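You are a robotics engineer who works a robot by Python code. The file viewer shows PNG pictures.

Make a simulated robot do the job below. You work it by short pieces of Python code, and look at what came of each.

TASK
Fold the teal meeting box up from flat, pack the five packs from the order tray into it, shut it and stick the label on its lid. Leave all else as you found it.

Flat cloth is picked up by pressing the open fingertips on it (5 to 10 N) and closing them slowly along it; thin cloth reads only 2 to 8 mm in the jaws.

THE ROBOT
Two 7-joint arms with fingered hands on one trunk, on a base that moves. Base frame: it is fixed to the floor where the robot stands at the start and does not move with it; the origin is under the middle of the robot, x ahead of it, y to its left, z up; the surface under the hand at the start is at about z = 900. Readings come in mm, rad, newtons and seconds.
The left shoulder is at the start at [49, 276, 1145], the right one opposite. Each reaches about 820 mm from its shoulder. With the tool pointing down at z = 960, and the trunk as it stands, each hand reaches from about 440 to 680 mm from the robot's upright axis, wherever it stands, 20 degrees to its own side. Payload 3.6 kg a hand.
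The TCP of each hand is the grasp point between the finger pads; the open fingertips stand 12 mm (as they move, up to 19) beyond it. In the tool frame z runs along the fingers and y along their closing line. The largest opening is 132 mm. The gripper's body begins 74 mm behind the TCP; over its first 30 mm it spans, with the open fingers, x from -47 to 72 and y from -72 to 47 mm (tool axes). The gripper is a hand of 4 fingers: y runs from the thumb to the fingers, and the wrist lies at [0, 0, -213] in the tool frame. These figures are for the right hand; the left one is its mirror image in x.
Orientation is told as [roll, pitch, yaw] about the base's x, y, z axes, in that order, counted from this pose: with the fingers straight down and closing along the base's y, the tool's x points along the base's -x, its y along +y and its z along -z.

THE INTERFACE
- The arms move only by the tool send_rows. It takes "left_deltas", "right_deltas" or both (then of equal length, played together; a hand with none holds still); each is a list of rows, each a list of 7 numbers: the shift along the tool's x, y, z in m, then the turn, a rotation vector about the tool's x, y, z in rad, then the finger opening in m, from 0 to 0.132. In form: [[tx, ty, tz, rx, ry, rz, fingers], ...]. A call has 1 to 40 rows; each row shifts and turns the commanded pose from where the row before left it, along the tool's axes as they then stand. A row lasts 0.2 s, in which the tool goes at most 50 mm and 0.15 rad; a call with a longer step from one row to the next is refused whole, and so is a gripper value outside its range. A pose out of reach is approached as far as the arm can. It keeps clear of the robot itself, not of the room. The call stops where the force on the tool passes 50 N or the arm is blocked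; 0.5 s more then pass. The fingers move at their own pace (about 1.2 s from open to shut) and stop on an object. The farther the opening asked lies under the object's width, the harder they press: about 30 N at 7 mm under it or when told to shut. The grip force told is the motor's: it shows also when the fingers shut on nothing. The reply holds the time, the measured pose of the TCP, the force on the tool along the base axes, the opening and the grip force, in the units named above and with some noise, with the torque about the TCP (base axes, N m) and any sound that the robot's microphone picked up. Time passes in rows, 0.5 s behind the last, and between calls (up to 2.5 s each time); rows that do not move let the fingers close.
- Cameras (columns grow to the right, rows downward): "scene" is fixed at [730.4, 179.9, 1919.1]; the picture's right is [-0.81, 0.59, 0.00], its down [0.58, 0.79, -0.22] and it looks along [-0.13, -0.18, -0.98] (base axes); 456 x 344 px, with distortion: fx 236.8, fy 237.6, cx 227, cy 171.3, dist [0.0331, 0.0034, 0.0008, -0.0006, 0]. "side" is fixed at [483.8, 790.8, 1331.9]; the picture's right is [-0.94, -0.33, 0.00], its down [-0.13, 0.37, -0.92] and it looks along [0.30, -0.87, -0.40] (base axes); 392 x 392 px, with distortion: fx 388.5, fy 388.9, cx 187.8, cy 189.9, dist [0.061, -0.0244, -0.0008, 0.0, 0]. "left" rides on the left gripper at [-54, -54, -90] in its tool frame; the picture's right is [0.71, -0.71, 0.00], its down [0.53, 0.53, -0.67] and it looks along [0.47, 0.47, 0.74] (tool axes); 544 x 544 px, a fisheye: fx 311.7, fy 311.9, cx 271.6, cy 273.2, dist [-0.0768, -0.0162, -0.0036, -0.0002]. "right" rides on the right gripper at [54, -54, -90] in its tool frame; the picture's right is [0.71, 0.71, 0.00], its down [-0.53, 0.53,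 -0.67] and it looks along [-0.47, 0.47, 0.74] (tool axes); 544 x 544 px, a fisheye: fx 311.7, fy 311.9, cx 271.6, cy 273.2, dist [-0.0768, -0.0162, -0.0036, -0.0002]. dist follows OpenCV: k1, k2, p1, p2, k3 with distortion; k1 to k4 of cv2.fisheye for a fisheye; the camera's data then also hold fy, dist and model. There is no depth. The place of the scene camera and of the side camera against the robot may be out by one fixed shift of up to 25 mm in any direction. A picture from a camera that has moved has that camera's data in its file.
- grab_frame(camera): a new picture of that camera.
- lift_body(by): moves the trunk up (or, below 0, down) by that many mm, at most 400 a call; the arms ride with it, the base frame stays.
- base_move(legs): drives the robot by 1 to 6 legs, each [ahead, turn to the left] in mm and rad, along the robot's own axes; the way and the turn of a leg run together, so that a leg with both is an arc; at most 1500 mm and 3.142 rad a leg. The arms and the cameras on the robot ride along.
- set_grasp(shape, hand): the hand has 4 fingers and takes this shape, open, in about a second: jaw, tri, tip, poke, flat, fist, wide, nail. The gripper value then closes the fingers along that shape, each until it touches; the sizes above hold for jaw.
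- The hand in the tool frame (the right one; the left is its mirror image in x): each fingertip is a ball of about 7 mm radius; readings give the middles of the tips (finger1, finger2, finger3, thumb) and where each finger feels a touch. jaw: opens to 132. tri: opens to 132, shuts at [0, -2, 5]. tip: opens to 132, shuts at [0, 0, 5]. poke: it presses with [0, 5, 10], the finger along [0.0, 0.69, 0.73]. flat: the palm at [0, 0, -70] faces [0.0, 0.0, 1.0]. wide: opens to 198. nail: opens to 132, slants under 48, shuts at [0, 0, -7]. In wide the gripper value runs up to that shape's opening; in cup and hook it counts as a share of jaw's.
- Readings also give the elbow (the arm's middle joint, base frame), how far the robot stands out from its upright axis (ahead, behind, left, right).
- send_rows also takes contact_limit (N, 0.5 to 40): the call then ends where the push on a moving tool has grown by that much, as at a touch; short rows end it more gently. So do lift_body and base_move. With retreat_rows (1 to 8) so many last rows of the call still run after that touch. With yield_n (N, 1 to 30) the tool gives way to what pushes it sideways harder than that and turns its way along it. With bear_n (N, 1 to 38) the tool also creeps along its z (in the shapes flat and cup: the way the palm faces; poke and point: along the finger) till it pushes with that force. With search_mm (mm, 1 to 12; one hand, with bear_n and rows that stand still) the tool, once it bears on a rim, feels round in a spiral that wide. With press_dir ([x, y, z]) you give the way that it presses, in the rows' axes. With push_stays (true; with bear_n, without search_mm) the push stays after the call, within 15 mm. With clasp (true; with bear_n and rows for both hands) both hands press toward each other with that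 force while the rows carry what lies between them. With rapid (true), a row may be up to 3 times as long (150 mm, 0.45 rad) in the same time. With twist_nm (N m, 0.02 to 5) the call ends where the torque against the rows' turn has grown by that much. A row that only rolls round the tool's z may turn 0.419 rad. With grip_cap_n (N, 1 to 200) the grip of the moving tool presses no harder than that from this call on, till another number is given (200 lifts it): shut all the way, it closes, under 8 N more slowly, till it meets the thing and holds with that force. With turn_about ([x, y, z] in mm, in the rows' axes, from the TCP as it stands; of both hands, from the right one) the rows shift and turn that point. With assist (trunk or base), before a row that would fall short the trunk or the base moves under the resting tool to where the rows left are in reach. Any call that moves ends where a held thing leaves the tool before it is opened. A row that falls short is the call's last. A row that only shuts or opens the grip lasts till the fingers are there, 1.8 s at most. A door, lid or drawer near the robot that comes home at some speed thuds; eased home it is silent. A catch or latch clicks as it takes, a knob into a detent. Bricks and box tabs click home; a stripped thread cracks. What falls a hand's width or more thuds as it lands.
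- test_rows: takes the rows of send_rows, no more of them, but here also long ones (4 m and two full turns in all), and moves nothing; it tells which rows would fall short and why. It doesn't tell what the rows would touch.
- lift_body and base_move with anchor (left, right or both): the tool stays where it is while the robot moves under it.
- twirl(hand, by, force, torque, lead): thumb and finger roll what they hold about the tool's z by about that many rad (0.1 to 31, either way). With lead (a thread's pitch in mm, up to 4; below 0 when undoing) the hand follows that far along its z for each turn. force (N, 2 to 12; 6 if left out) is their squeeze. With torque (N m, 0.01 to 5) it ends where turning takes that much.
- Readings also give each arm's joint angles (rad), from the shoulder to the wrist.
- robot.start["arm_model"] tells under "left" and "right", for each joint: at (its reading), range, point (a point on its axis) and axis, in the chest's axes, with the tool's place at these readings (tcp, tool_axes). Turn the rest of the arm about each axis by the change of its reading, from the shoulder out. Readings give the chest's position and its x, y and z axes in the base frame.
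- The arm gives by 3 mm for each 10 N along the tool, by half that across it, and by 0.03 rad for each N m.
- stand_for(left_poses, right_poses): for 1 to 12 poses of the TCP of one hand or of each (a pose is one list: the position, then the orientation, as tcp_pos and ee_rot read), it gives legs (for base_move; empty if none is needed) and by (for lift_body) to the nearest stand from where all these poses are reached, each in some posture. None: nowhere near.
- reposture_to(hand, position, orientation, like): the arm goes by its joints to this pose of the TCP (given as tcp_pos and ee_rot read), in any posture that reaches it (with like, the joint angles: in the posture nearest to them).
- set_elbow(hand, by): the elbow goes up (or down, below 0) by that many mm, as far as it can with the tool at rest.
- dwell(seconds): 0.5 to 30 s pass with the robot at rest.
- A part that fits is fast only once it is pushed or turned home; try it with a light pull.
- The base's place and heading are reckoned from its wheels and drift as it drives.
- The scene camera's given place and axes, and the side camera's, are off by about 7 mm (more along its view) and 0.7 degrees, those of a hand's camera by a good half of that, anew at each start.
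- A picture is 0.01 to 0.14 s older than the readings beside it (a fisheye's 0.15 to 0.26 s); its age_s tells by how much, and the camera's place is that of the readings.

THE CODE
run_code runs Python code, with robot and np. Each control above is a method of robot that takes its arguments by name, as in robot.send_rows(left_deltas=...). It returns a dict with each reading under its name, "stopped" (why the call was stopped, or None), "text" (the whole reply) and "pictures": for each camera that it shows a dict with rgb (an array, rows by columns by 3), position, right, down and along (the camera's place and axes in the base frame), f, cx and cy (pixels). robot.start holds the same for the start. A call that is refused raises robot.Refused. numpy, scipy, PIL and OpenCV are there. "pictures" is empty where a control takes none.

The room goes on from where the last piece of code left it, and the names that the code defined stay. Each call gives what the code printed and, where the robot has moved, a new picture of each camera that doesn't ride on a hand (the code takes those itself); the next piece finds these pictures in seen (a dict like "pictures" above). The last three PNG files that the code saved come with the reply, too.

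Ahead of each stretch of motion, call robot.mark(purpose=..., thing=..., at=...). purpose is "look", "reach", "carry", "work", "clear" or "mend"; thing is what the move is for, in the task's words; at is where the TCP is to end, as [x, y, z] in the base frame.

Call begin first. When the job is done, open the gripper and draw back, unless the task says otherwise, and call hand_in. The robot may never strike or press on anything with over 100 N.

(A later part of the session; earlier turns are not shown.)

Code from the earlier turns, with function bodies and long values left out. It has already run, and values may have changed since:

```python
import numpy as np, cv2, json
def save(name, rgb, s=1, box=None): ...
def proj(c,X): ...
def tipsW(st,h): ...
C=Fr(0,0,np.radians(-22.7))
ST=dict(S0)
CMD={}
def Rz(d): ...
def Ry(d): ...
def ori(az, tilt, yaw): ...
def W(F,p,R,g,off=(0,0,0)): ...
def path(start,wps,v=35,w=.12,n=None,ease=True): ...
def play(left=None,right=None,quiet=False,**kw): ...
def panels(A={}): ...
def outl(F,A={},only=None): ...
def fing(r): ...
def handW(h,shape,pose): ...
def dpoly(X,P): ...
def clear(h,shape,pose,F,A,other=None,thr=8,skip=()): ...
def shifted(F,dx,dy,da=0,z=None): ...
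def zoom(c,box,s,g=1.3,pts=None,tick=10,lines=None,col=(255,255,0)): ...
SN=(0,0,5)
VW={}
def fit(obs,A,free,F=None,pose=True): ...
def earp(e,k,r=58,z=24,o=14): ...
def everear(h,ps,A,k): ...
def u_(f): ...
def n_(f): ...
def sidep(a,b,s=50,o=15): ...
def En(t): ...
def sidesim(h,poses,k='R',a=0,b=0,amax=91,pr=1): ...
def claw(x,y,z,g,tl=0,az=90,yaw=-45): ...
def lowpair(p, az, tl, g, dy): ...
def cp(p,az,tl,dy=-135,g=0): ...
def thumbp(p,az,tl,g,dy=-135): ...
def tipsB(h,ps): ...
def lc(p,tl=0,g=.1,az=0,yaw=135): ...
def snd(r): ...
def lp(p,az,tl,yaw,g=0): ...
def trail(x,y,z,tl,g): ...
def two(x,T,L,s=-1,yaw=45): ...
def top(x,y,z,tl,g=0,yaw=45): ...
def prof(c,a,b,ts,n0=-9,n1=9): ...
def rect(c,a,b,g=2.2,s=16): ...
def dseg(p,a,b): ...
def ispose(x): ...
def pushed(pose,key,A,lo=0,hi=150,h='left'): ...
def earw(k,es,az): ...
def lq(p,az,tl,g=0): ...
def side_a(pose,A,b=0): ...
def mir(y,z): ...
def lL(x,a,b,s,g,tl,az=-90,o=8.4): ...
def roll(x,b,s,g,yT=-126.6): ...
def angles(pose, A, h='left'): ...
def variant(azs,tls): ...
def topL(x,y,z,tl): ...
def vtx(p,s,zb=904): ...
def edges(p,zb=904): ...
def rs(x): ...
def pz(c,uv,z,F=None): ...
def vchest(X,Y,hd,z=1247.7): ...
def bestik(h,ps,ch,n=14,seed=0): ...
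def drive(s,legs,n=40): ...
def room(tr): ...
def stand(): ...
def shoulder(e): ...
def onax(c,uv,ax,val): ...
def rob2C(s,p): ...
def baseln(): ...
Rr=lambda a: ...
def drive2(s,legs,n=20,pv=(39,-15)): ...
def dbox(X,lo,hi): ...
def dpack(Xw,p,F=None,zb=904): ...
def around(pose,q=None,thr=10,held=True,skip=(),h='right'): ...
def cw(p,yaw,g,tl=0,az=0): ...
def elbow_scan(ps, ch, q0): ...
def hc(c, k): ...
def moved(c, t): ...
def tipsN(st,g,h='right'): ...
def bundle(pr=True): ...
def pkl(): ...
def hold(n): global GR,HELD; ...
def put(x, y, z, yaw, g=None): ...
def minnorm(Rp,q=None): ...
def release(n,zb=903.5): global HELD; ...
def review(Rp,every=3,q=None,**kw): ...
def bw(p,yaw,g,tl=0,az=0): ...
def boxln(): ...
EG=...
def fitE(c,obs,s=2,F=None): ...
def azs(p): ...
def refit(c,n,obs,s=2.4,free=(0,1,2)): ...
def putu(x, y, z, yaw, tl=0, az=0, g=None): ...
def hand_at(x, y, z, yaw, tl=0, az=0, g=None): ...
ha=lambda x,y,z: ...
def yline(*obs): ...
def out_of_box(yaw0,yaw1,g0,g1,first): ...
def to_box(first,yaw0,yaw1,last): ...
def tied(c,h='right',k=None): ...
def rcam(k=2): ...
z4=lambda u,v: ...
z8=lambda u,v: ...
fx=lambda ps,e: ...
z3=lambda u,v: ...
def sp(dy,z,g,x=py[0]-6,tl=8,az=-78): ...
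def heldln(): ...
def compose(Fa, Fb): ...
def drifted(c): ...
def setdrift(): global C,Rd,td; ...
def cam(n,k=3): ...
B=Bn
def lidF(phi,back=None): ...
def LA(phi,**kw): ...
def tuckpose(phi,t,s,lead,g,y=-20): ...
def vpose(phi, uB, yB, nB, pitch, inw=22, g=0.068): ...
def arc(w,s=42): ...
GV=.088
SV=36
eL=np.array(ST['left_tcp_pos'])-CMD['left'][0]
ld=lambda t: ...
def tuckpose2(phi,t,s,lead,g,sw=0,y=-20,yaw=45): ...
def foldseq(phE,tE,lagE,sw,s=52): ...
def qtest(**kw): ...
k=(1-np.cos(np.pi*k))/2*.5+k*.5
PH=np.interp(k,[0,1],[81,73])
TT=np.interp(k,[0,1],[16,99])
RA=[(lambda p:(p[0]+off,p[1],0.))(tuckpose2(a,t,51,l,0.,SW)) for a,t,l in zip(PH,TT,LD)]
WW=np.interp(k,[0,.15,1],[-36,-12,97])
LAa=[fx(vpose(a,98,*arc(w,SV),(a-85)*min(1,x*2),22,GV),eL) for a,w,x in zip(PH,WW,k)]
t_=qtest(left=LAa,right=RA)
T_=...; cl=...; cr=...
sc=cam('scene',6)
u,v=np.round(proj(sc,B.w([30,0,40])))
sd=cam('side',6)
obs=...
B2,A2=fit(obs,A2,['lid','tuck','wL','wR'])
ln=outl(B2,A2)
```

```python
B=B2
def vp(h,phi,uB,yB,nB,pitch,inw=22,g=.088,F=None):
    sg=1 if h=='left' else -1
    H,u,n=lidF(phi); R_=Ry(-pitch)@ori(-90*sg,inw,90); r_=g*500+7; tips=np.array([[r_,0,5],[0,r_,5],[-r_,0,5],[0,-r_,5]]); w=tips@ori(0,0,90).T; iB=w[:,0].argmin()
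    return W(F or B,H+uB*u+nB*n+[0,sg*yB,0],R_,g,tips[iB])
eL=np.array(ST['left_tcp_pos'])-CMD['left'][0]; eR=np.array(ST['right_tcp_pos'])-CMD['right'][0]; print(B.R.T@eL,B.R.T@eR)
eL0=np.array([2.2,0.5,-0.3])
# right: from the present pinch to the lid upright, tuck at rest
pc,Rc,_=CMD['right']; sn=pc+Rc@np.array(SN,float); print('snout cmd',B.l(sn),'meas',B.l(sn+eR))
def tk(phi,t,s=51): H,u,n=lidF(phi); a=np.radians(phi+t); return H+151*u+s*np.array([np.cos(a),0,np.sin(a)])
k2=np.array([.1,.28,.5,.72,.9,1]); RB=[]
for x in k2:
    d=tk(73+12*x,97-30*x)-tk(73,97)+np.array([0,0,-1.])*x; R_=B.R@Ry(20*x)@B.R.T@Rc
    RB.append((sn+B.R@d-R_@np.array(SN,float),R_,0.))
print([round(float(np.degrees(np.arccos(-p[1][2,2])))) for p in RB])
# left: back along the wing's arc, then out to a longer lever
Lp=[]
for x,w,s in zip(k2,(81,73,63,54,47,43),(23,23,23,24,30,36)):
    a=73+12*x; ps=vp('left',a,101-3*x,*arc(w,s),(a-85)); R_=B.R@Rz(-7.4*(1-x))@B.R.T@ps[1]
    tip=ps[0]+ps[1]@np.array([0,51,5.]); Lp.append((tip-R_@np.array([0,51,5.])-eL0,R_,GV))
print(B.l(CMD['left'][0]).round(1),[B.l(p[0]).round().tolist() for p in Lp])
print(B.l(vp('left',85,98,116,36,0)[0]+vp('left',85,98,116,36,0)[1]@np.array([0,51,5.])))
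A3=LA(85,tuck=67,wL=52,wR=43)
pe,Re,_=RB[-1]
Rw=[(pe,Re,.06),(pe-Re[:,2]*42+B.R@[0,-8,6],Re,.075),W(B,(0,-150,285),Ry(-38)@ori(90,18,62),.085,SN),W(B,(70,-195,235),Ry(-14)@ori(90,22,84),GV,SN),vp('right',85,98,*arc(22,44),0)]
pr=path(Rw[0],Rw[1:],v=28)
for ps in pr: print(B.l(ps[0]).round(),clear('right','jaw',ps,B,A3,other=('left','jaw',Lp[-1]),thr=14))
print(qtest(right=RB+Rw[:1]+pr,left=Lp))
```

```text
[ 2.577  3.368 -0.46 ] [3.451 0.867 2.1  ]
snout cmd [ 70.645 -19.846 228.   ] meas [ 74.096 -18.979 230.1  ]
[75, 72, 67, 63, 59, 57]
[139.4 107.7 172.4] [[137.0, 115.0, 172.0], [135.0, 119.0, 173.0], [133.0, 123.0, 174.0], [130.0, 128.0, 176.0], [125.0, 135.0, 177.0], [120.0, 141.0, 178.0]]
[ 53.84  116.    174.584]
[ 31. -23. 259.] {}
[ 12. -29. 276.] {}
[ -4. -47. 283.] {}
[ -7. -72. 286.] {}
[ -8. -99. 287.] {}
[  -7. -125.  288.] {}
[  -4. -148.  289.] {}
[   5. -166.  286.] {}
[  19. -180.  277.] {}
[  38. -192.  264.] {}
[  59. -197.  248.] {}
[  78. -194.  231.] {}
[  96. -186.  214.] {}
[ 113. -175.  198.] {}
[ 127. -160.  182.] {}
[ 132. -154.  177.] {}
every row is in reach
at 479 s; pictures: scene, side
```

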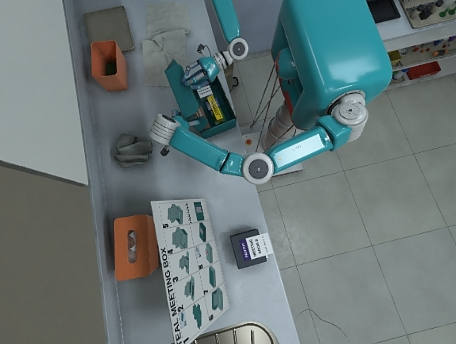

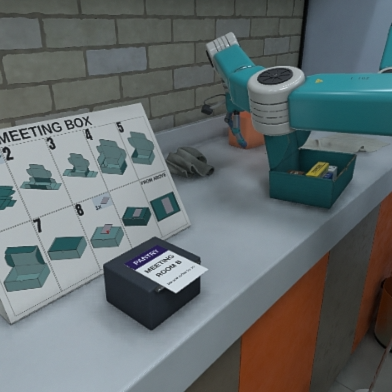

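```python
robot.mark(purpose='work',thing='tuck flap of the box lid',at=[float(x) for x in pe])
r=play(left=Lp,right=RB+Rw[:1]); print(r['stopped'],snd(r),ST.get('left_touch'),ST.get('right_touch'))
def look3(A,F=None):
    global sc,sd,cl,cr,T_,u,v
    F=F or B; T_=np.r_[tipsW(ST,'left'),tipsW(ST,'right')]; ln=outl(F,A)
    sc=cam('scene',6); sd=cam('side',6); cl=cam('left',2); cr=rcam(2)
    u,v=np.round(proj(sc,F.w([20,0,50])))
    a=zoom(sc,(u-50,v-55,u+50,v+55),8,lines=ln,pts=T_); b=zoom(sd,(250,120,380,230),8,lines=ln,pts=T_); n=min(len(a),len(b))
    VW['s']=(sc,u-50,v-55,8,0); VW['d']=(sd,250,120,8,a.shape[1]); VW['l']=(cl,0,0,2,0); VW['r']=(cr,0,0,2,0)
    save('a.png',np.hstack([a[:n],b[:n]])); save('b.png',zoom(cl,(0,0,544,544),2,lines=ln,pts=T_,tick=50)); save('c.png',zoom(cr,(0,0,544,544),2,lines=ln,pts=T_,tick=50))
look3(A3)
```

```text
t 482.0 stopped: None
left pos [ 660.5  106.  1079. ] err [ 0.4  1.3 -1. ] rerr [-0.002  0.006  0.   ] F [-0.1 -0.3  0.2] w 88.0 0.1 q [ 1.28  0.81 -0.87  1.53 -1.52  1.52  1.12] elb [ 462.  393. 1200.]
right pos [ 609.   -65.  1152.4] err [ 2.8  1.9 -0.4] rerr [ 0.001  0.003 -0.002] F [0.9 0.2 0.4] w 59.9 0.0 q [ 1.89  0.76 -1.54  2.19 -2.35  1.31  2.66] elb [ 448. -388. 1354.]
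  > left joints allow a turn about the tool's z of: [4.014, -1.92]
  > right joints allow a turn about the tool's z of: [1.222, -6.283]
None None [None, [3.7, 54.4, 12.1], None, None] [[3.8, -2.7, 4.6], [-1.4, 5.4, 6.6], [-4.6, 2.6, 4.7], [1.5, -5.6, 5.1]]
at 482 s; pictures: scene, side, a.png, b.png, c.png
```

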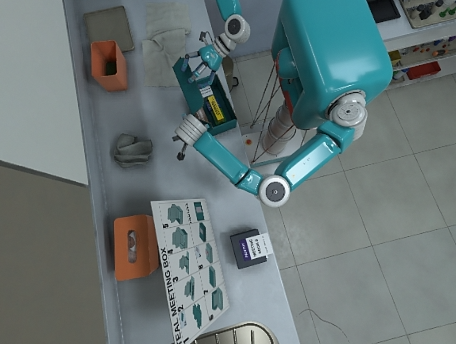

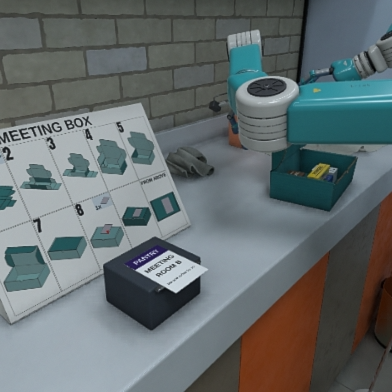

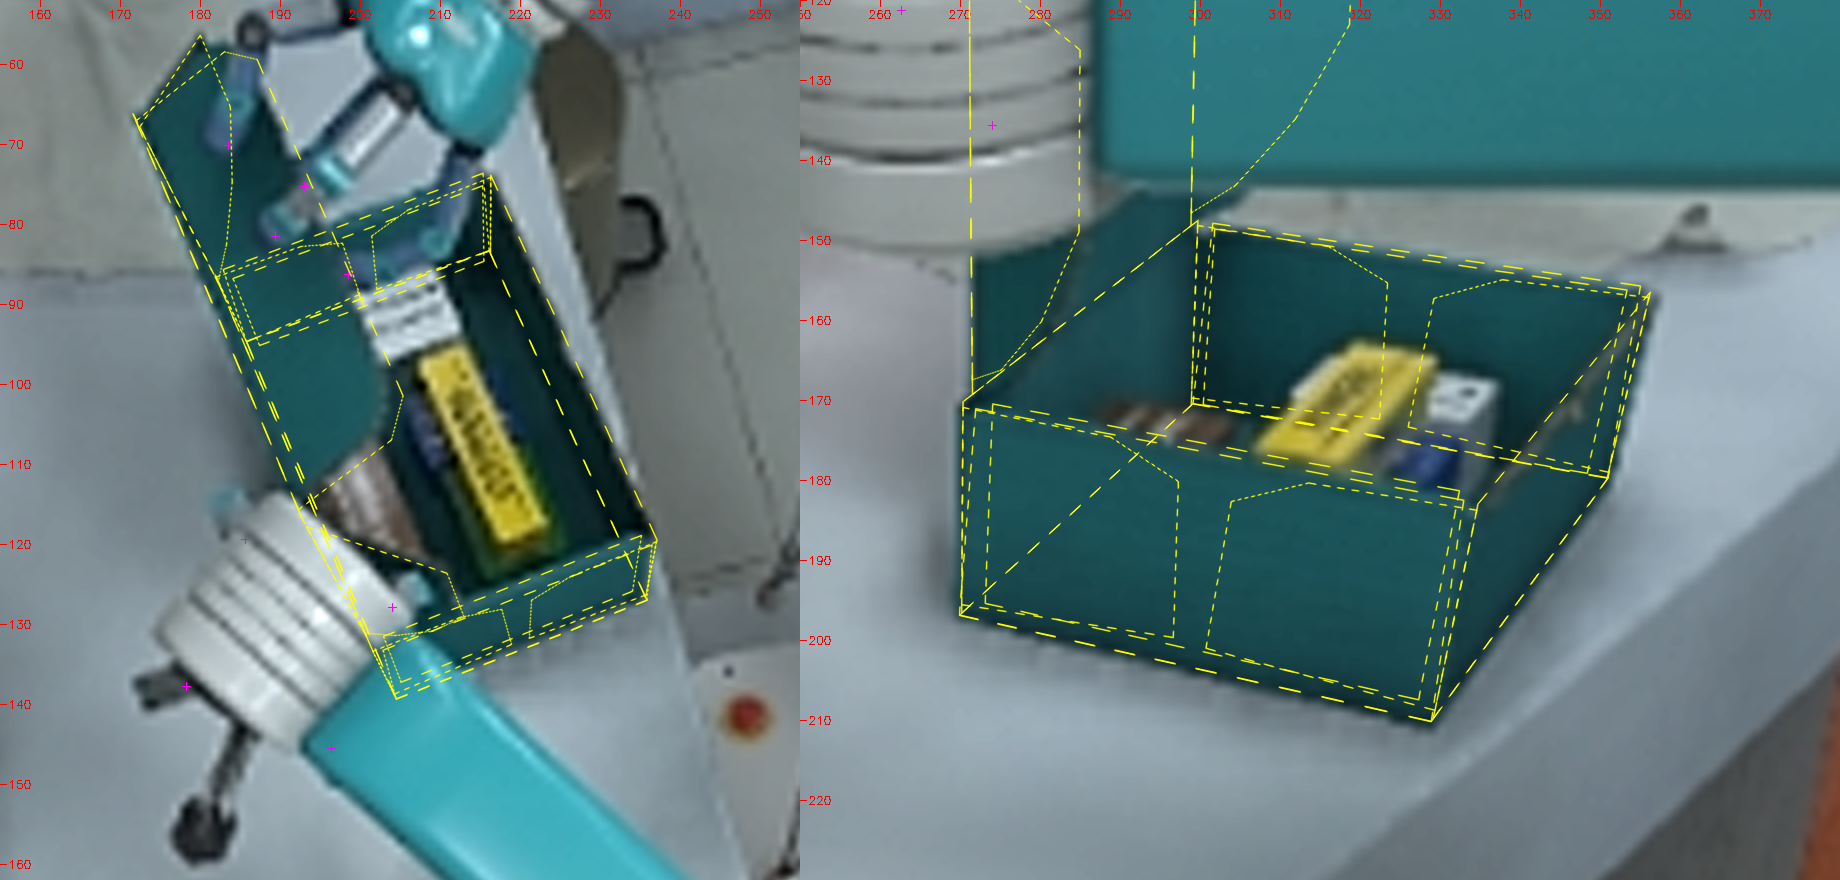

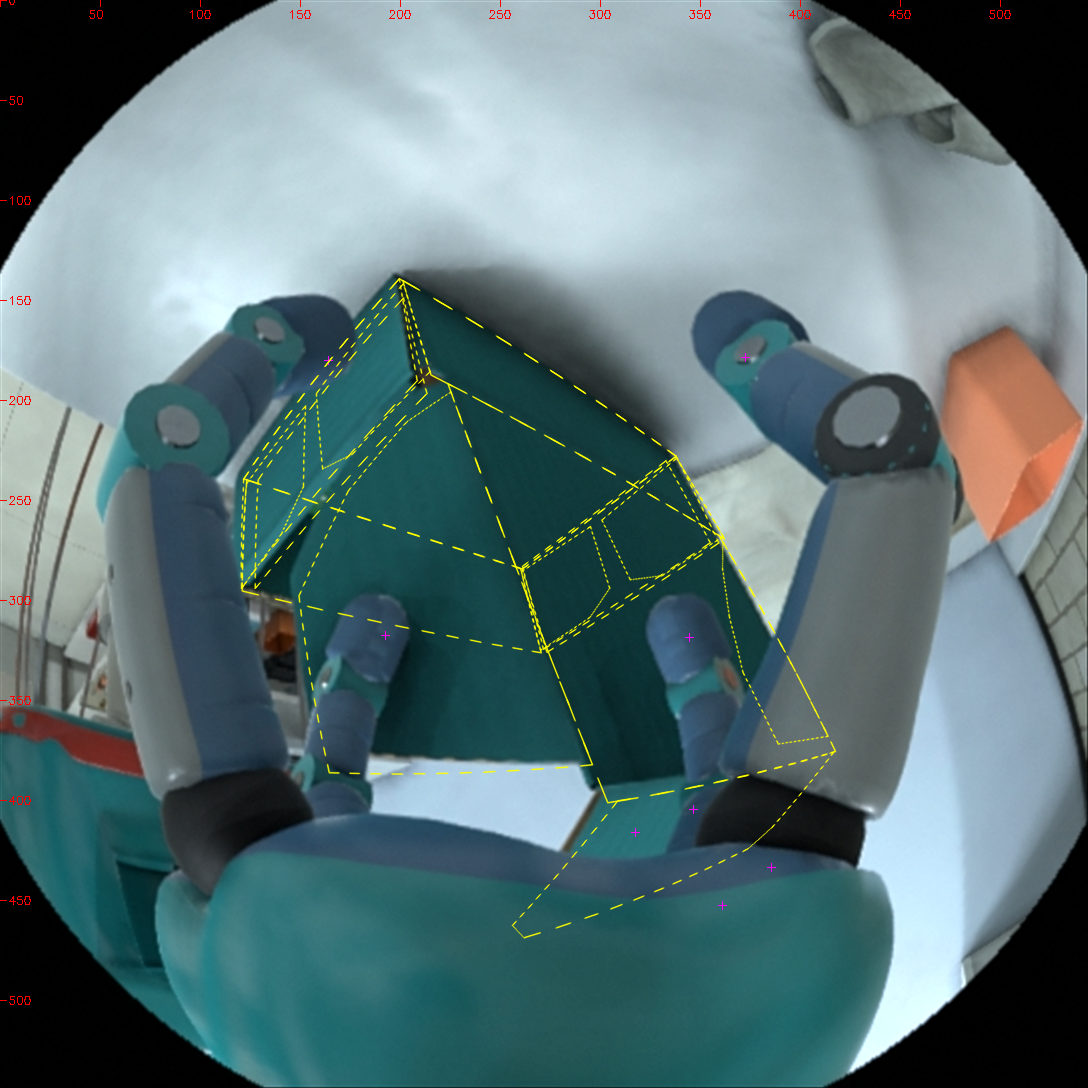

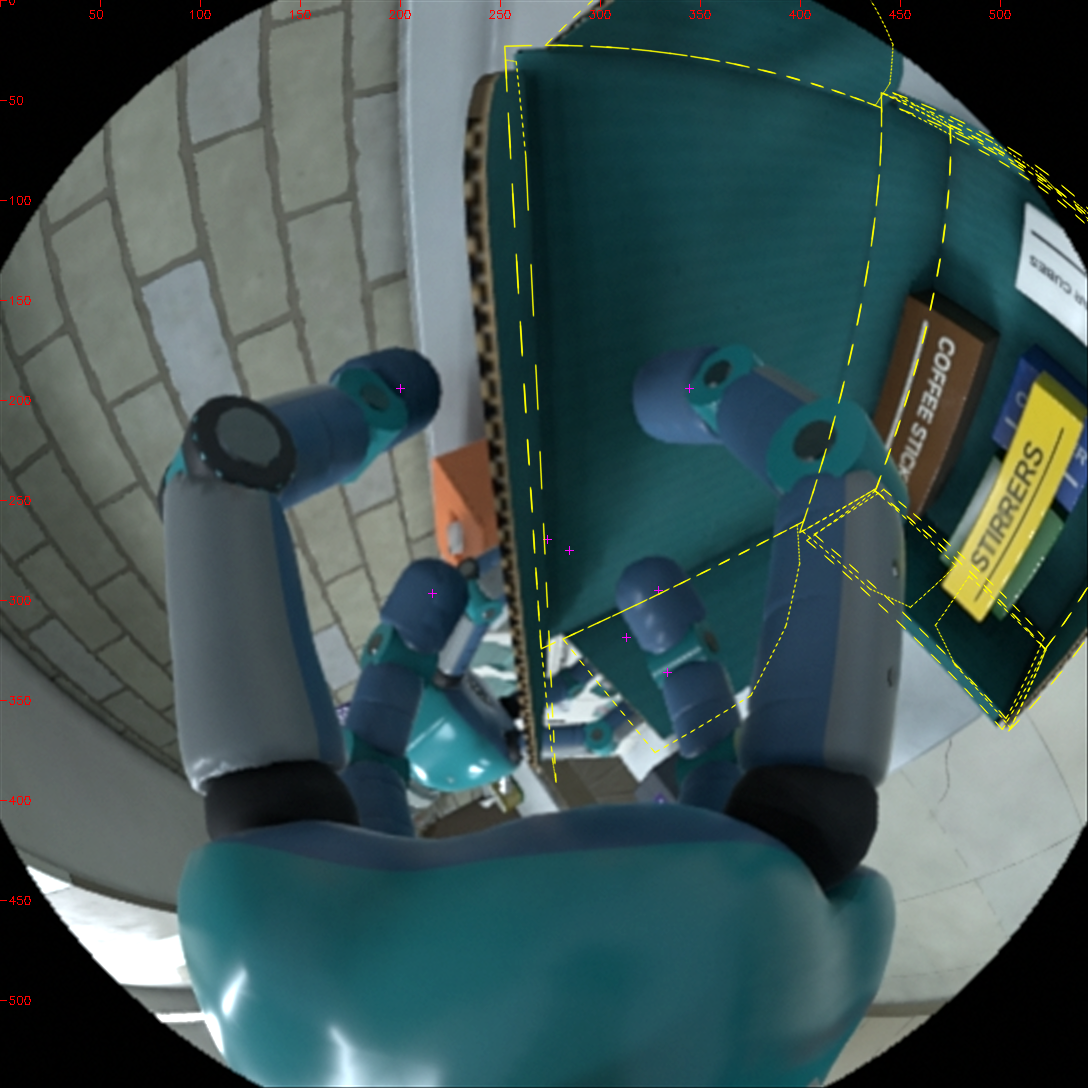

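```python
A3=LA(85,tuck=59,wL=48,wR=43)
eR0=np.array([3.,1.5,-.3])
Rw=[(pe-Re[:,2]*40+B.R@[0,-8,8],Re,.075),W(B,(0,-150,290),Ry(-38)@ori(90,18,62),.085,SN),W(B,(70,-195,235),Ry(-14)@ori(90,22,84),GV,SN),fx(vp('right',85,98,*arc(25,42),0),eR0)]
pr=path(CMD['right'],Rw,v=28)
bad=[(i,c_) for i,ps in enumerate(pr) for c_ in [clear('right','jaw',(ps[0]+eR0,)+ps[1:],B,A3,other=('left','jaw',CMD['left']),thr=9)] if c_]; print(bad)
t_=qtest(right=pr); print(t_)
if 'every row' in t_ and all(min(x[0] for x in c_.values())>2 for i,c_ in bad):
    robot.mark(purpose='reach',thing='right wing of the box lid',at=[float(x) for x in Rw[-1][0]])
    r=play(right=pr+pr[-1:]); print(r['stopped'],snd(r),r.get('left_touch'),r.get('right_touch'))
    look3(A3)
```

```text
[]
every row is in reach
t 485.8 stopped: None
left pos [ 660.6  106.2 1079.4] err [ 0.5  1.6 -0.6] rerr [-0.002  0.006  0.   ] F [-0.2  0.9 -0.4] w 88.0 0.0 q [ 1.28  0.81 -0.86  1.53 -1.52  1.52  1.12] elb [ 462.  394. 1201.]
right pos [ 715.1 -184.1 1077.6] err [ 2.   1.2 -1.7] rerr [0.001 0.006 0.004] F [-0.1 -0.5  0.2] w 87.6 0.0 q [ 1.66  0.7  -1.5   0.95 -0.96  1.4   0.35] elb [ 468. -388. 1284.]
  > right joints allow a turn about the tool's z of: [2.793, -3.316]
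None None None None
at 486 s; pictures: scene, side, a.png, b.png, c.png
```

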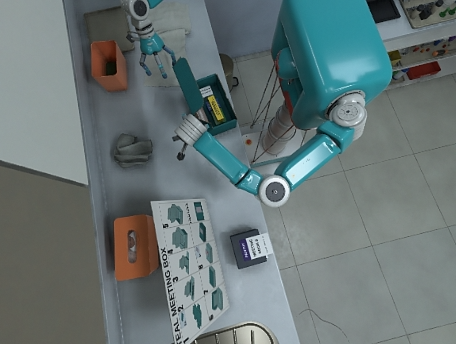

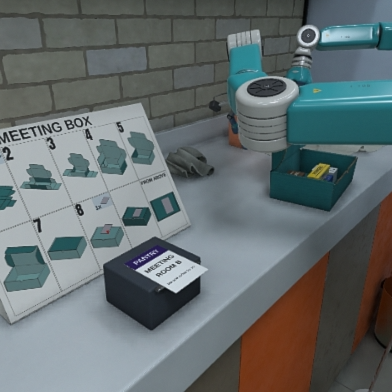

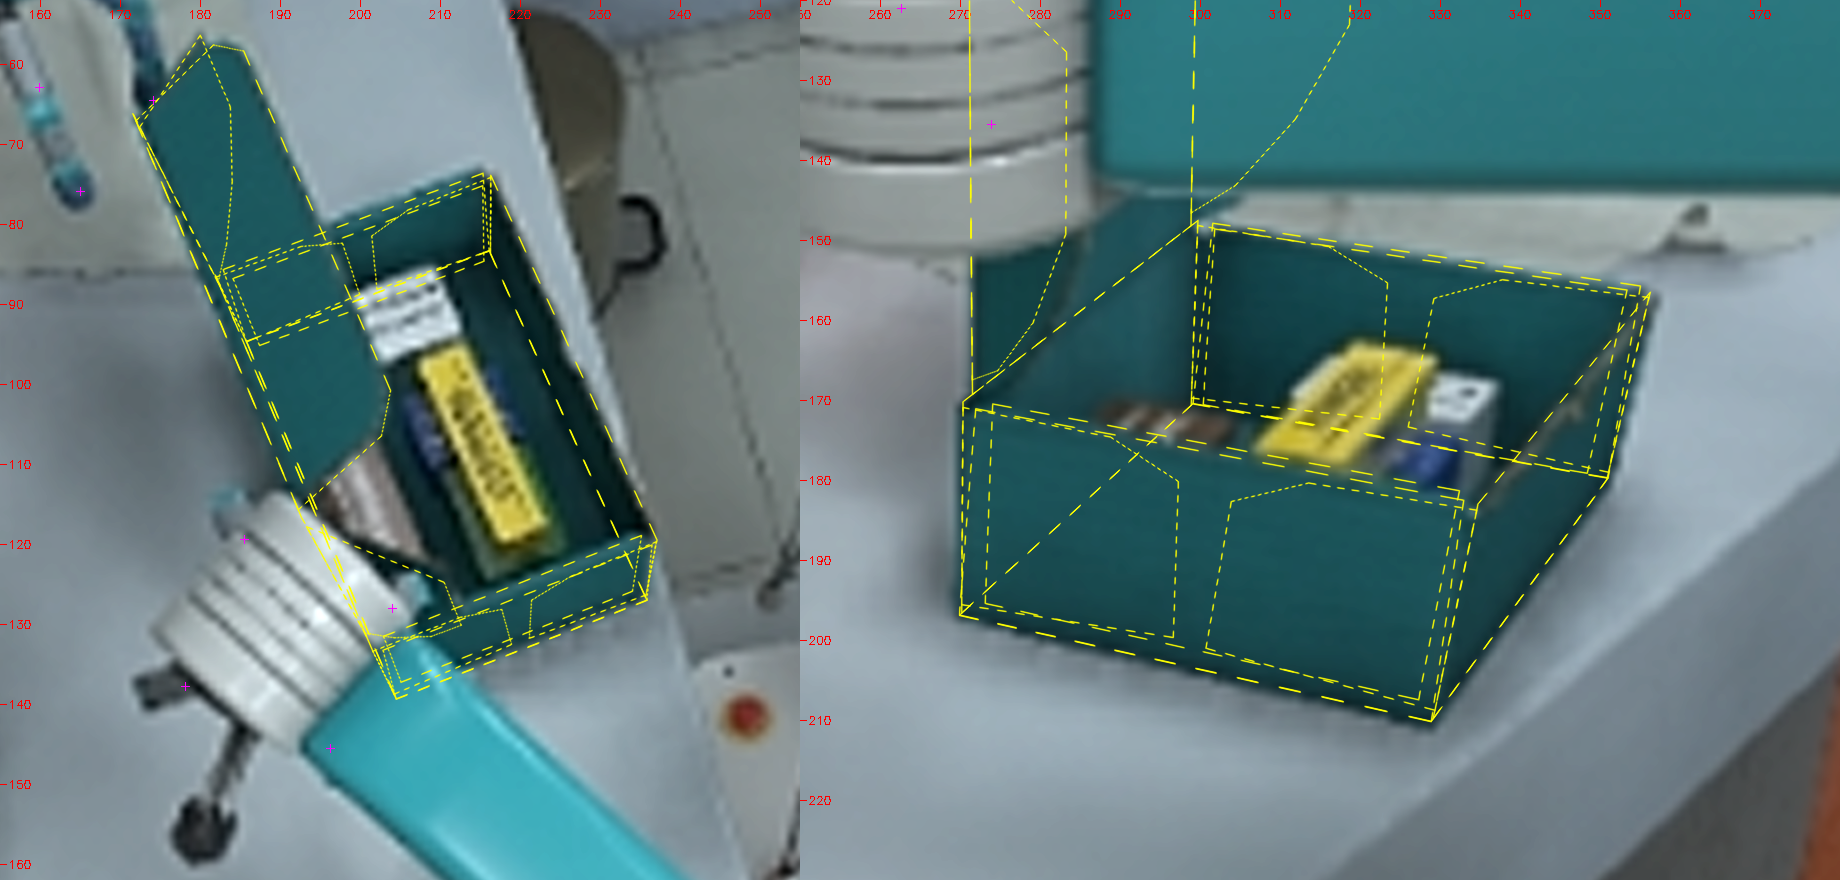

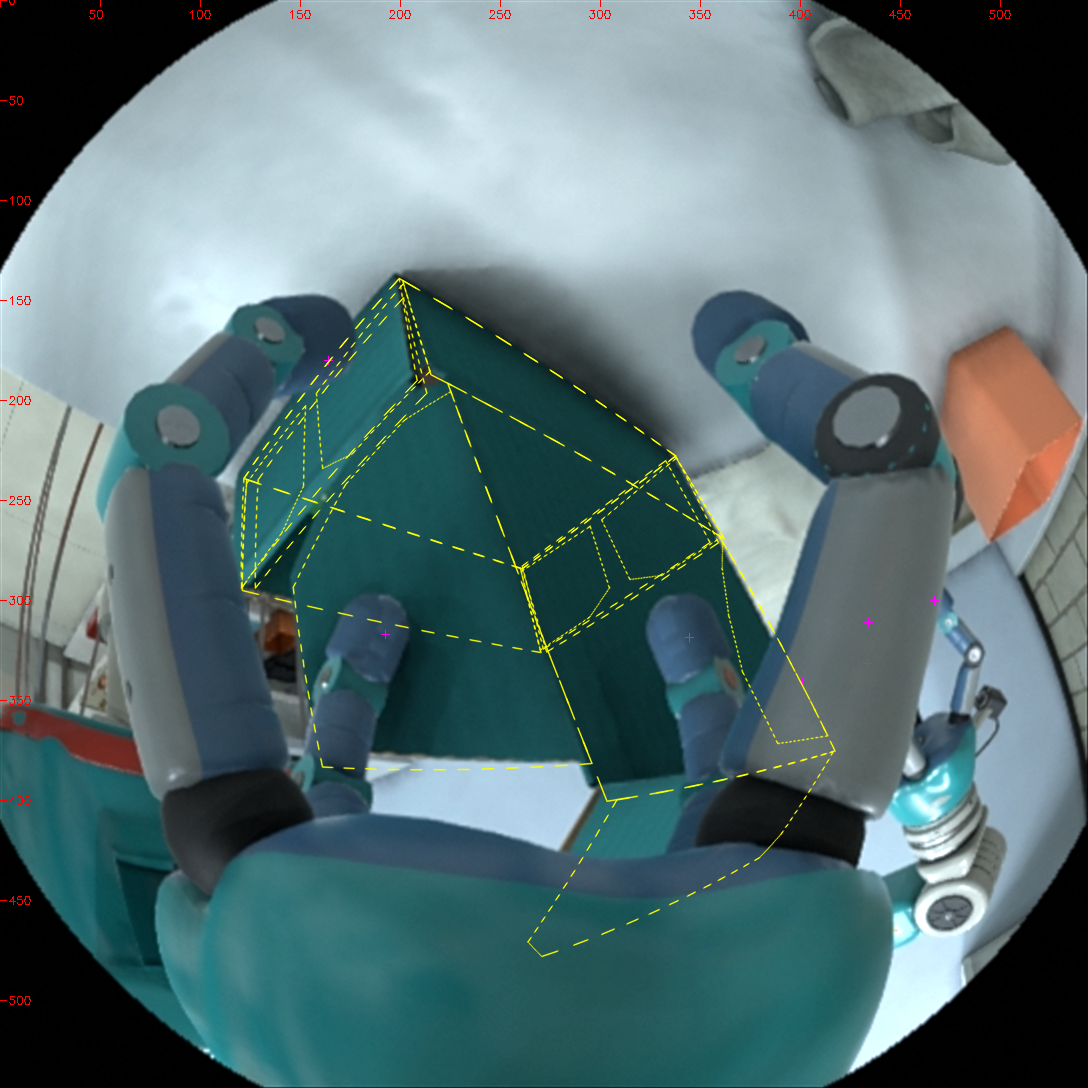

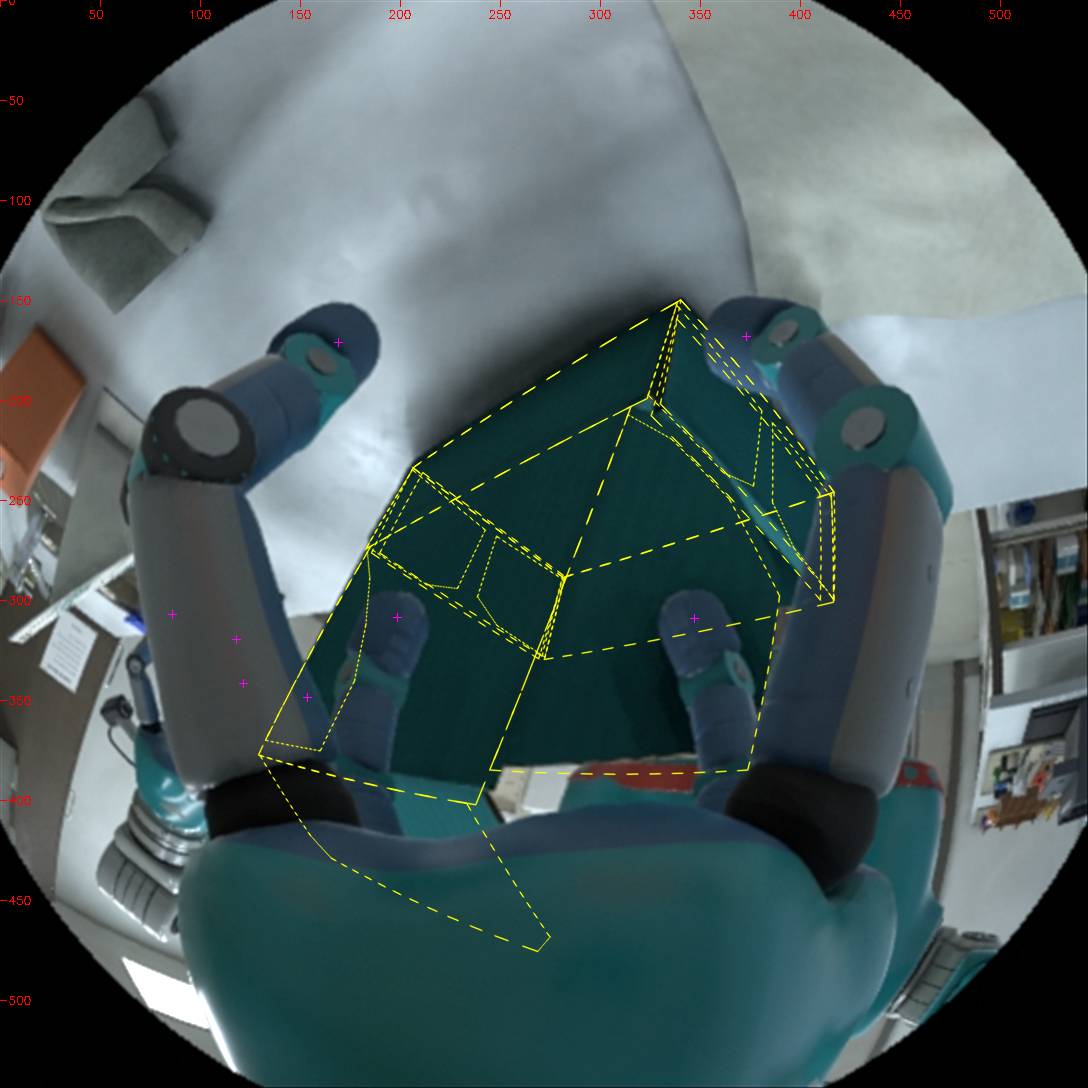

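```python
B=shifted(B,-1.,0,0)
eL=np.array(ST['left_tcp_pos'])-CMD['left'][0]; eR=np.array(ST['right_tcp_pos'])-CMD['right'][0]; print(B.R.T@eL,B.R.T@eR)
def lidgap(h,ps,A):
    P,l=handW(h,'jaw',ps); X=B.l(P[:,:3]); m=np.array([not str(x).endswith('1') for x in l]); return (dpoly(X[m],panels(A)['lid'])-P[m,3]-1.4).min()
def gfor(h,phi,uB,w,s,pitch,gap=1.5):
    best=None
    for g in np.arange(.11,.05,-.001):
        if lidgap(h,vp(h,phi,uB,*arc(w,s),pitch,22,g),LA(phi))<gap: return g
    return g
for phi in(86,100,115,130,146):
    th=phi-85; uB=np.interp(phi,[85,146],[98,93]); o=[]
    for h,kp in(('left',.35),('right',.6)):
        g=gfor(h,phi,uB,100,36,kp*th); ps=vp(h,phi,uB,*arc(100,36),kp*th,22,g); A=LA(phi,tuck=59,wL=97,wR=97)
        t=B.l(ps[0]+np.array([[g*500+7,0,5],[0,g*500+7,5],[-g*500-7,0,5],[0,-g*500-7,5]])@ps[1].T); H,u_,n_=lidF(phi); i=np.argmin(abs(t[:,1]))
        o.append((round(g,3),'inner u,y,n',np.round([(t[i]-H)@u_,t[i][1],(t[i]-H)@n_]).tolist(),clear(h,'jaw',ps,B,A,skip=('wL','wR','lid'),thr=14)))
    print(phi,o)
```

```text
[ 0.706  1.512 -0.587] [ 2.119  0.866 -1.666]
86 [(np.float64(0.088), 'inner u,y,n', [121.0, 63.0, -12.0], {'tuck': (2, 'f2')}), (np.float64(0.088), 'inner u,y,n', [121.0, -63.0, -12.0], {'tuck': (2, 'f2')})]
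100 [(np.float64(0.077), 'inner u,y,n', [110.0, 68.0, -10.0], {'tuck': (4, 'f2')}), (np.float64(0.079), 'inner u,y,n', [113.0, -67.0, -10.0], {'tuck': (2, 'f2')})]
115 [(np.float64(0.074), 'inner u,y,n', [100.0, 69.0, -10.0], {'tuck': (13, 'f2')}), (np.float64(0.076), 'inner u,y,n', [107.0, -68.0, -10.0], {'tuck': (6, 'f2')})]
130 [(np.float64(0.073), 'inner u,y,n', [91.0, 70.0, -9.0], {}), (np.float64(0.074), 'inner u,y,n', [100.0, -69.0, -10.0], {'tuck': (12, 'f2')})]
146 [(np.float64(0.076), 'inner u,y,n', [81.0, 68.0, -10.0], {}), (np.float64(0.073), 'inner u,y,n', [94.0, -70.0, -10.0], {})]
at 486 s; pictures: none, as the robot has not moved
```

```python
G2=.076
pit=lambda h,phi:np.interp(phi,[86,146],[-13,21] if h=='left' else [-13,34])
uu=lambda phi:np.interp(phi,[85,100,146],[100,97,94])
EE={'left':B.R@np.array([1.2,1.2,-.5]),'right':B.R@np.array([2.2,1.,-1.2])}
def both(h,phi,w,s=36): return fx(vp(h,phi,uu(phi),*arc(w,s),pit(h,phi),22,G2),EE[h])
S1={}
for h,w0 in(('left',45),('right',39)):
    a=path(CMD[h],[both(h,85.5,w0,38)],n=3)
    ks=np.array([.08,.2,.35,.5,.65,.79,.9,.97,1]); ph=[85.5,85.5,85.5,85.8,86.2,87,88.5,91,94.5]
    b=[both(h,p,w0+(101-w0)*x,38-2*x) for x,p in zip(ks,ph)]
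    c=[both(h,p,101) for p in(99,104,109,113.5,117,118.5)]
    S1[h]=a+b+c
PHs=[85.5]*3+ph+[99,104,109,113.5,117,118.5]
for i in range(0,len(PHs),2):
    o=[]
    for h,kk in(('left','wL'),('right','wR')):
        ps=(S1[h][i][0]+EE[h],)+S1[h][i][1:]; A=LA(PHs[i],tuck=59); pu=pushed(ps,kk,A,0,140,h)
        o.append((pu and pu[:2],round(lidgap(h,ps,A),1)))
    print(i,PHs[i],o)
t_=qtest(left=S1['left'],right=S1['right']); print(t_)
if 'every row' in t_:
    robot.mark(purpose='work',thing='wings and lid of the box',at=[float(x) for x in S1['right'][-1][0]])
    r=play(left=S1['left']+S1['left'][-1:]*2,right=S1['right']+S1['right'][-1:]*2); print(r['stopped'],snd(r))
    A4=LA(118.5,tuck=59,wL=97,wR=97); look3(A4)
```

```text
0 85.5 [((np.float64(42.0), 'tip1'), np.float64(21.1)), ((np.float64(27.0), 'f1'), np.float64(28.4))]
2 85.5 [((np.float64(44.0), 'tip1'), np.float64(17.7)), ((np.float64(38.0), 'tip1'), np.float64(21.2))]
4 85.5 [((np.float64(55.0), 'tip1'), np.float64(12.0)), ((np.float64(51.0), 'tip1'), np.float64(14.5))]
6 85.8 [((np.float64(72.0), 'tip1'), np.float64(5.7)), ((np.float64(69.0), 'tip1'), np.float64(6.8))]
8 87 [((np.float64(88.0), 'tip1'), np.float64(2.4)), ((np.float64(87.0), 'tip1'), np.float64(2.6))]
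10 91 [((np.float64(99.0), 'tip1'), np.float64(2.1)), ((np.float64(98.0), 'tip1'), np.float64(1.9))]
12 99 [((np.float64(100.0), 'tip1'), np.float64(2.5)), ((np.float64(100.0), 'tip1'), np.float64(2.2))]
14 109 [((np.float64(100.0), 'tip1'), np.float64(2.7)), ((np.float64(100.0), 'tip1'), np.float64(2.4))]
16 117 [((np.float64(100.0), 'tip1'), np.float64(2.7)), ((np.float64(100.0), 'tip1'), np.float64(2.5))]
every row is in reach
t 490.3 stopped: None
left pos [ 590.1   64.7 1051.6] err [-0.5  2.1 -0.1] rerr [-0.009  0.001 -0.001] F [1.4 0.6 2.2] w 76.8 0.0 q [ 1.22  0.83 -0.92  1.91 -1.68  1.41  1.43] elb [ 457.  401. 1187.]
right pos [ 626.  -155.7 1058. ] err [3.6 1.8 0.2] rerr [-0.004  0.007  0.002] F [ 0.  -1.6 -0.2] w 76.3 0.1 q [ 1.68  0.99 -1.57  1.75 -1.23  0.94  0.78] elb [ 424. -466. 1306.]
  > left_mean force: [1.66, 1.23, 2.64]
  > left_touch: [-, [3.3, 45.9, 10.5], [45.6, 4.2, 9.5], -]
  > right_mean force: [-1.04, -1.5, 0.49]
  > right_touch: [-, [-4.1, 46.9, 12.0], -, -]
  > left joints allow a turn about the tool's z of: [4.363, -1.571]
  > right joints allow a turn about the tool's z of: [3.142, -3.84]
None None
at 490 s; pictures: scene, side, a.png, b.png, c.png
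```

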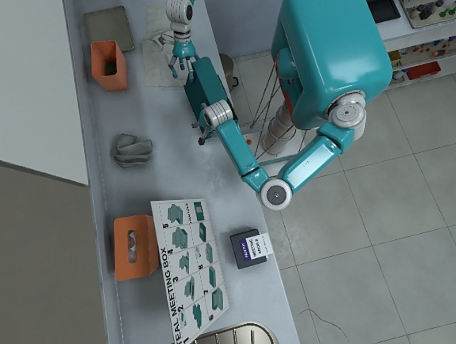

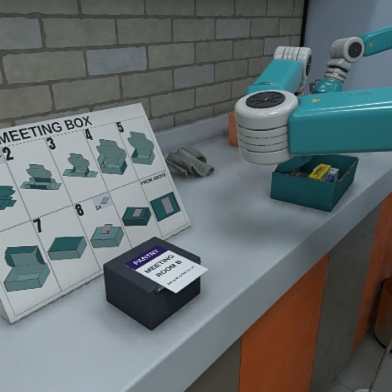

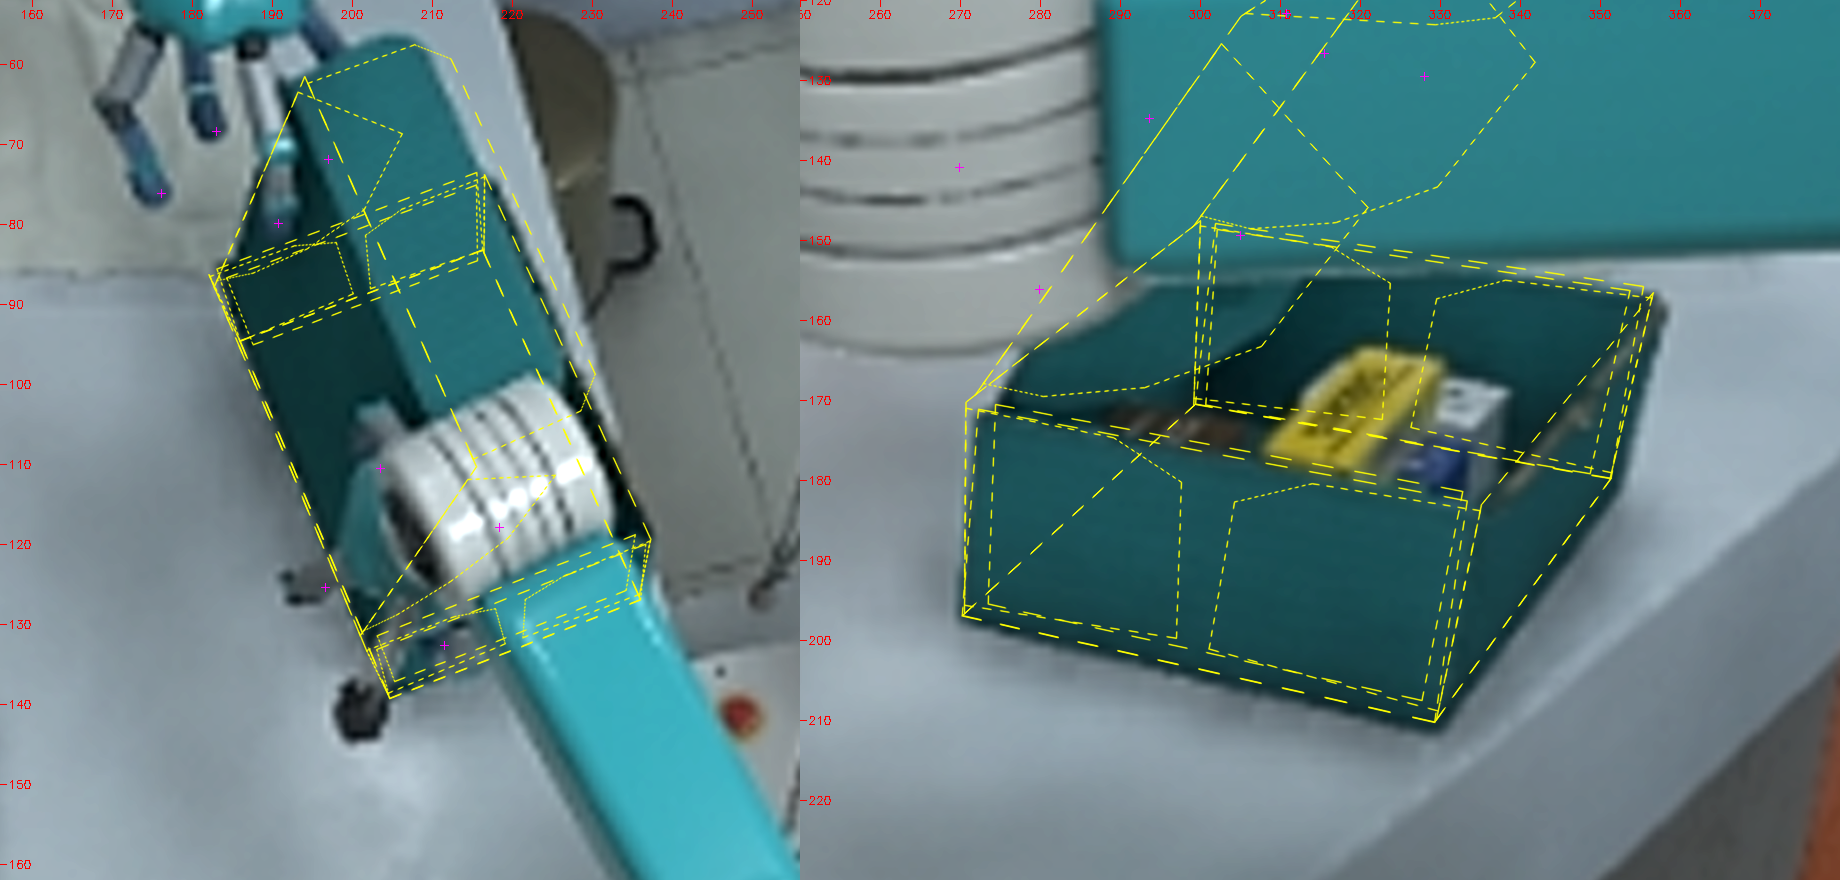

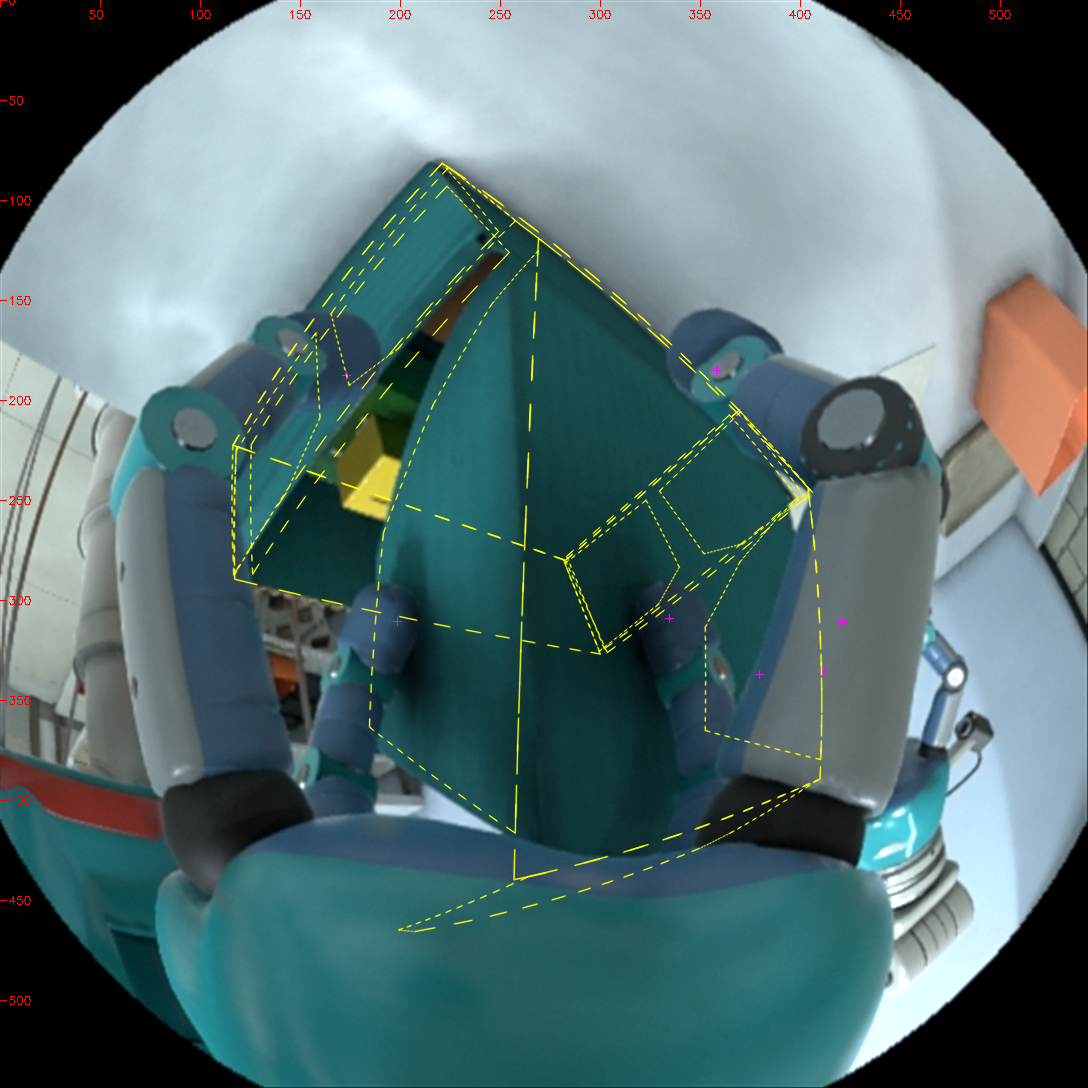

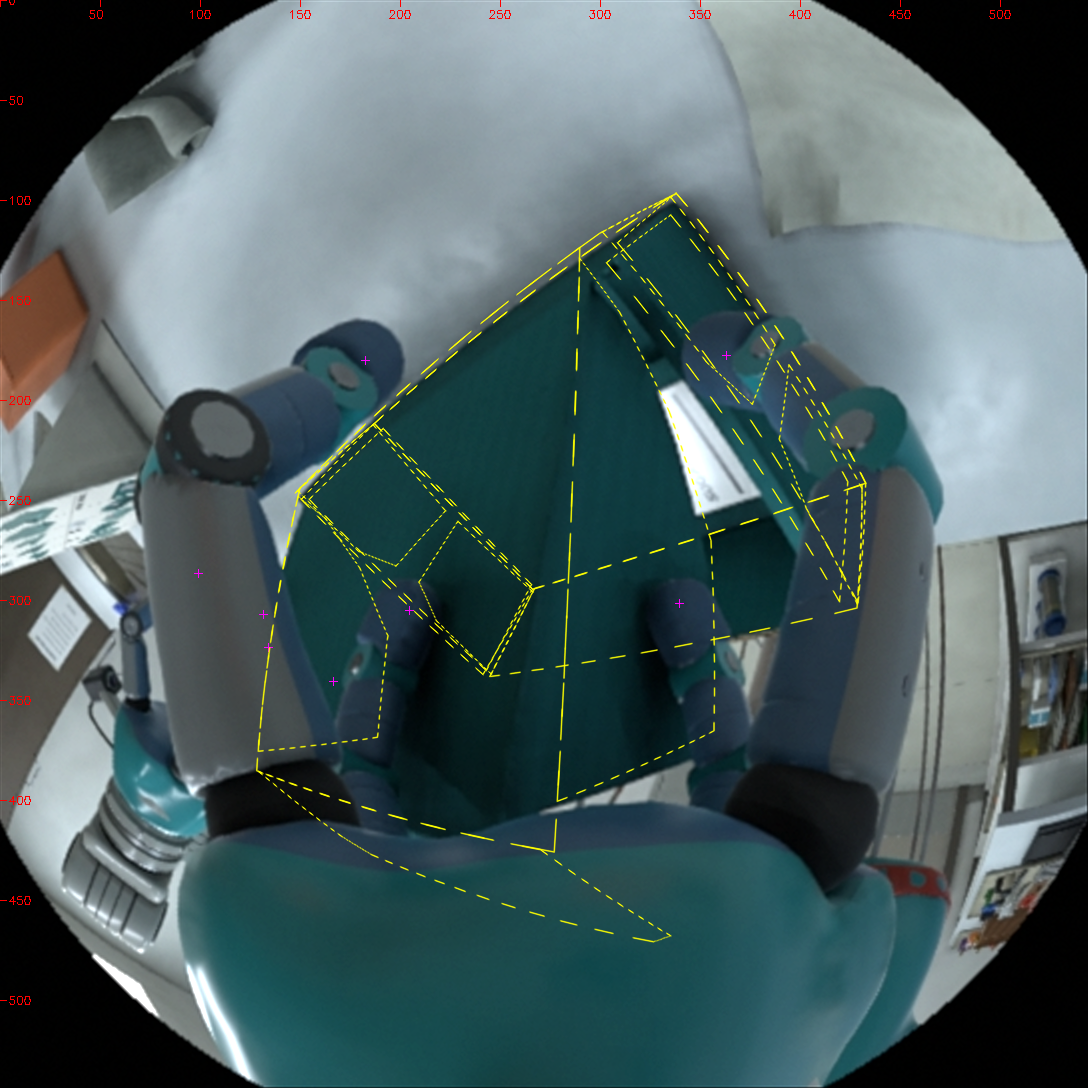

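```python
obs=[('d',958,622,'outL',1),('d',1440,733,'outL',0),('d',1668,305,'front',0),('d',1618,492,'front',1),
('l',433,162,'outL',1),('l',340,265,'outL',(0,1)),('l',385,560,'wL',(3,4)),('l',450,795,'wL',(4,5)),('l',260,587,'front',(0,3)),('l',345,603,'front',(0,3)),('l',440,400,'wL',(2,3)),
('r',672,200,'outR',1),('r',745,308,'outR',(0,1)),('r',708,545,'wR',(3,4)),('r',620,792,'wR',(4,5)),('r',740,637,'front',(0,3)),('r',680,460,'wR',(2,3)),
('s',296,78,'lid',1),('s',470,150,'tuck',(2,3)),('s',528,300,'tuck',(2,3)),('s',385,310,'lid',(1,2)),('s',260,160,'lid',(0,1))]
B4,A4=fit(obs,A4,['lid','tuck','wL','wR'])
H,u_,n_=lidF(A4['lid']+86)
for t in B4.l(T_): print(np.round([(t-H)@u_,t[1],(t-H)@n_],1))
```

```text
shift [-2.6  5.  -0.8] {'lid': 27.6, 'tuck': 77.1, 'wL': 100.3, 'wR': 91.9} C [558.6 -48.7 902. ] 8.0
res [[0.4, -0.5], [-1.8, -0.7], [-1.5, -1.6], [0.0, -1.2], [-0.2, -0.9], [0.0, 0.0], [0.6, 0.0], [0.7, 0.0], [0.0, 0.0], [2.0, 0.0], [-1.4, 0.0], [1.3, 2.3], [-2.0, 0.0], [0.4, 0.0], [-3.0, 0.0], [1.2, 0.0], [-0.2, 0.0], [-1.5, 1.2], [-1.0, 0.0], [1.0, 0.0], [0.7, 0.0], [-1.9, 0.0]]
[ 62.5 146.9   8.9]
[ 92.9 104.9  45.3]
[94.3 65.1 -4. ]
[ 64.5 106.5 -40.6]
[  64.9 -155.    -1.9]
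[  89.9 -113.9   38.7]
[ 98.9 -71.2  -7.3]
[  73.5 -112.8  -48.3]
at 490 s; pictures: none, as the robot has not moved
```

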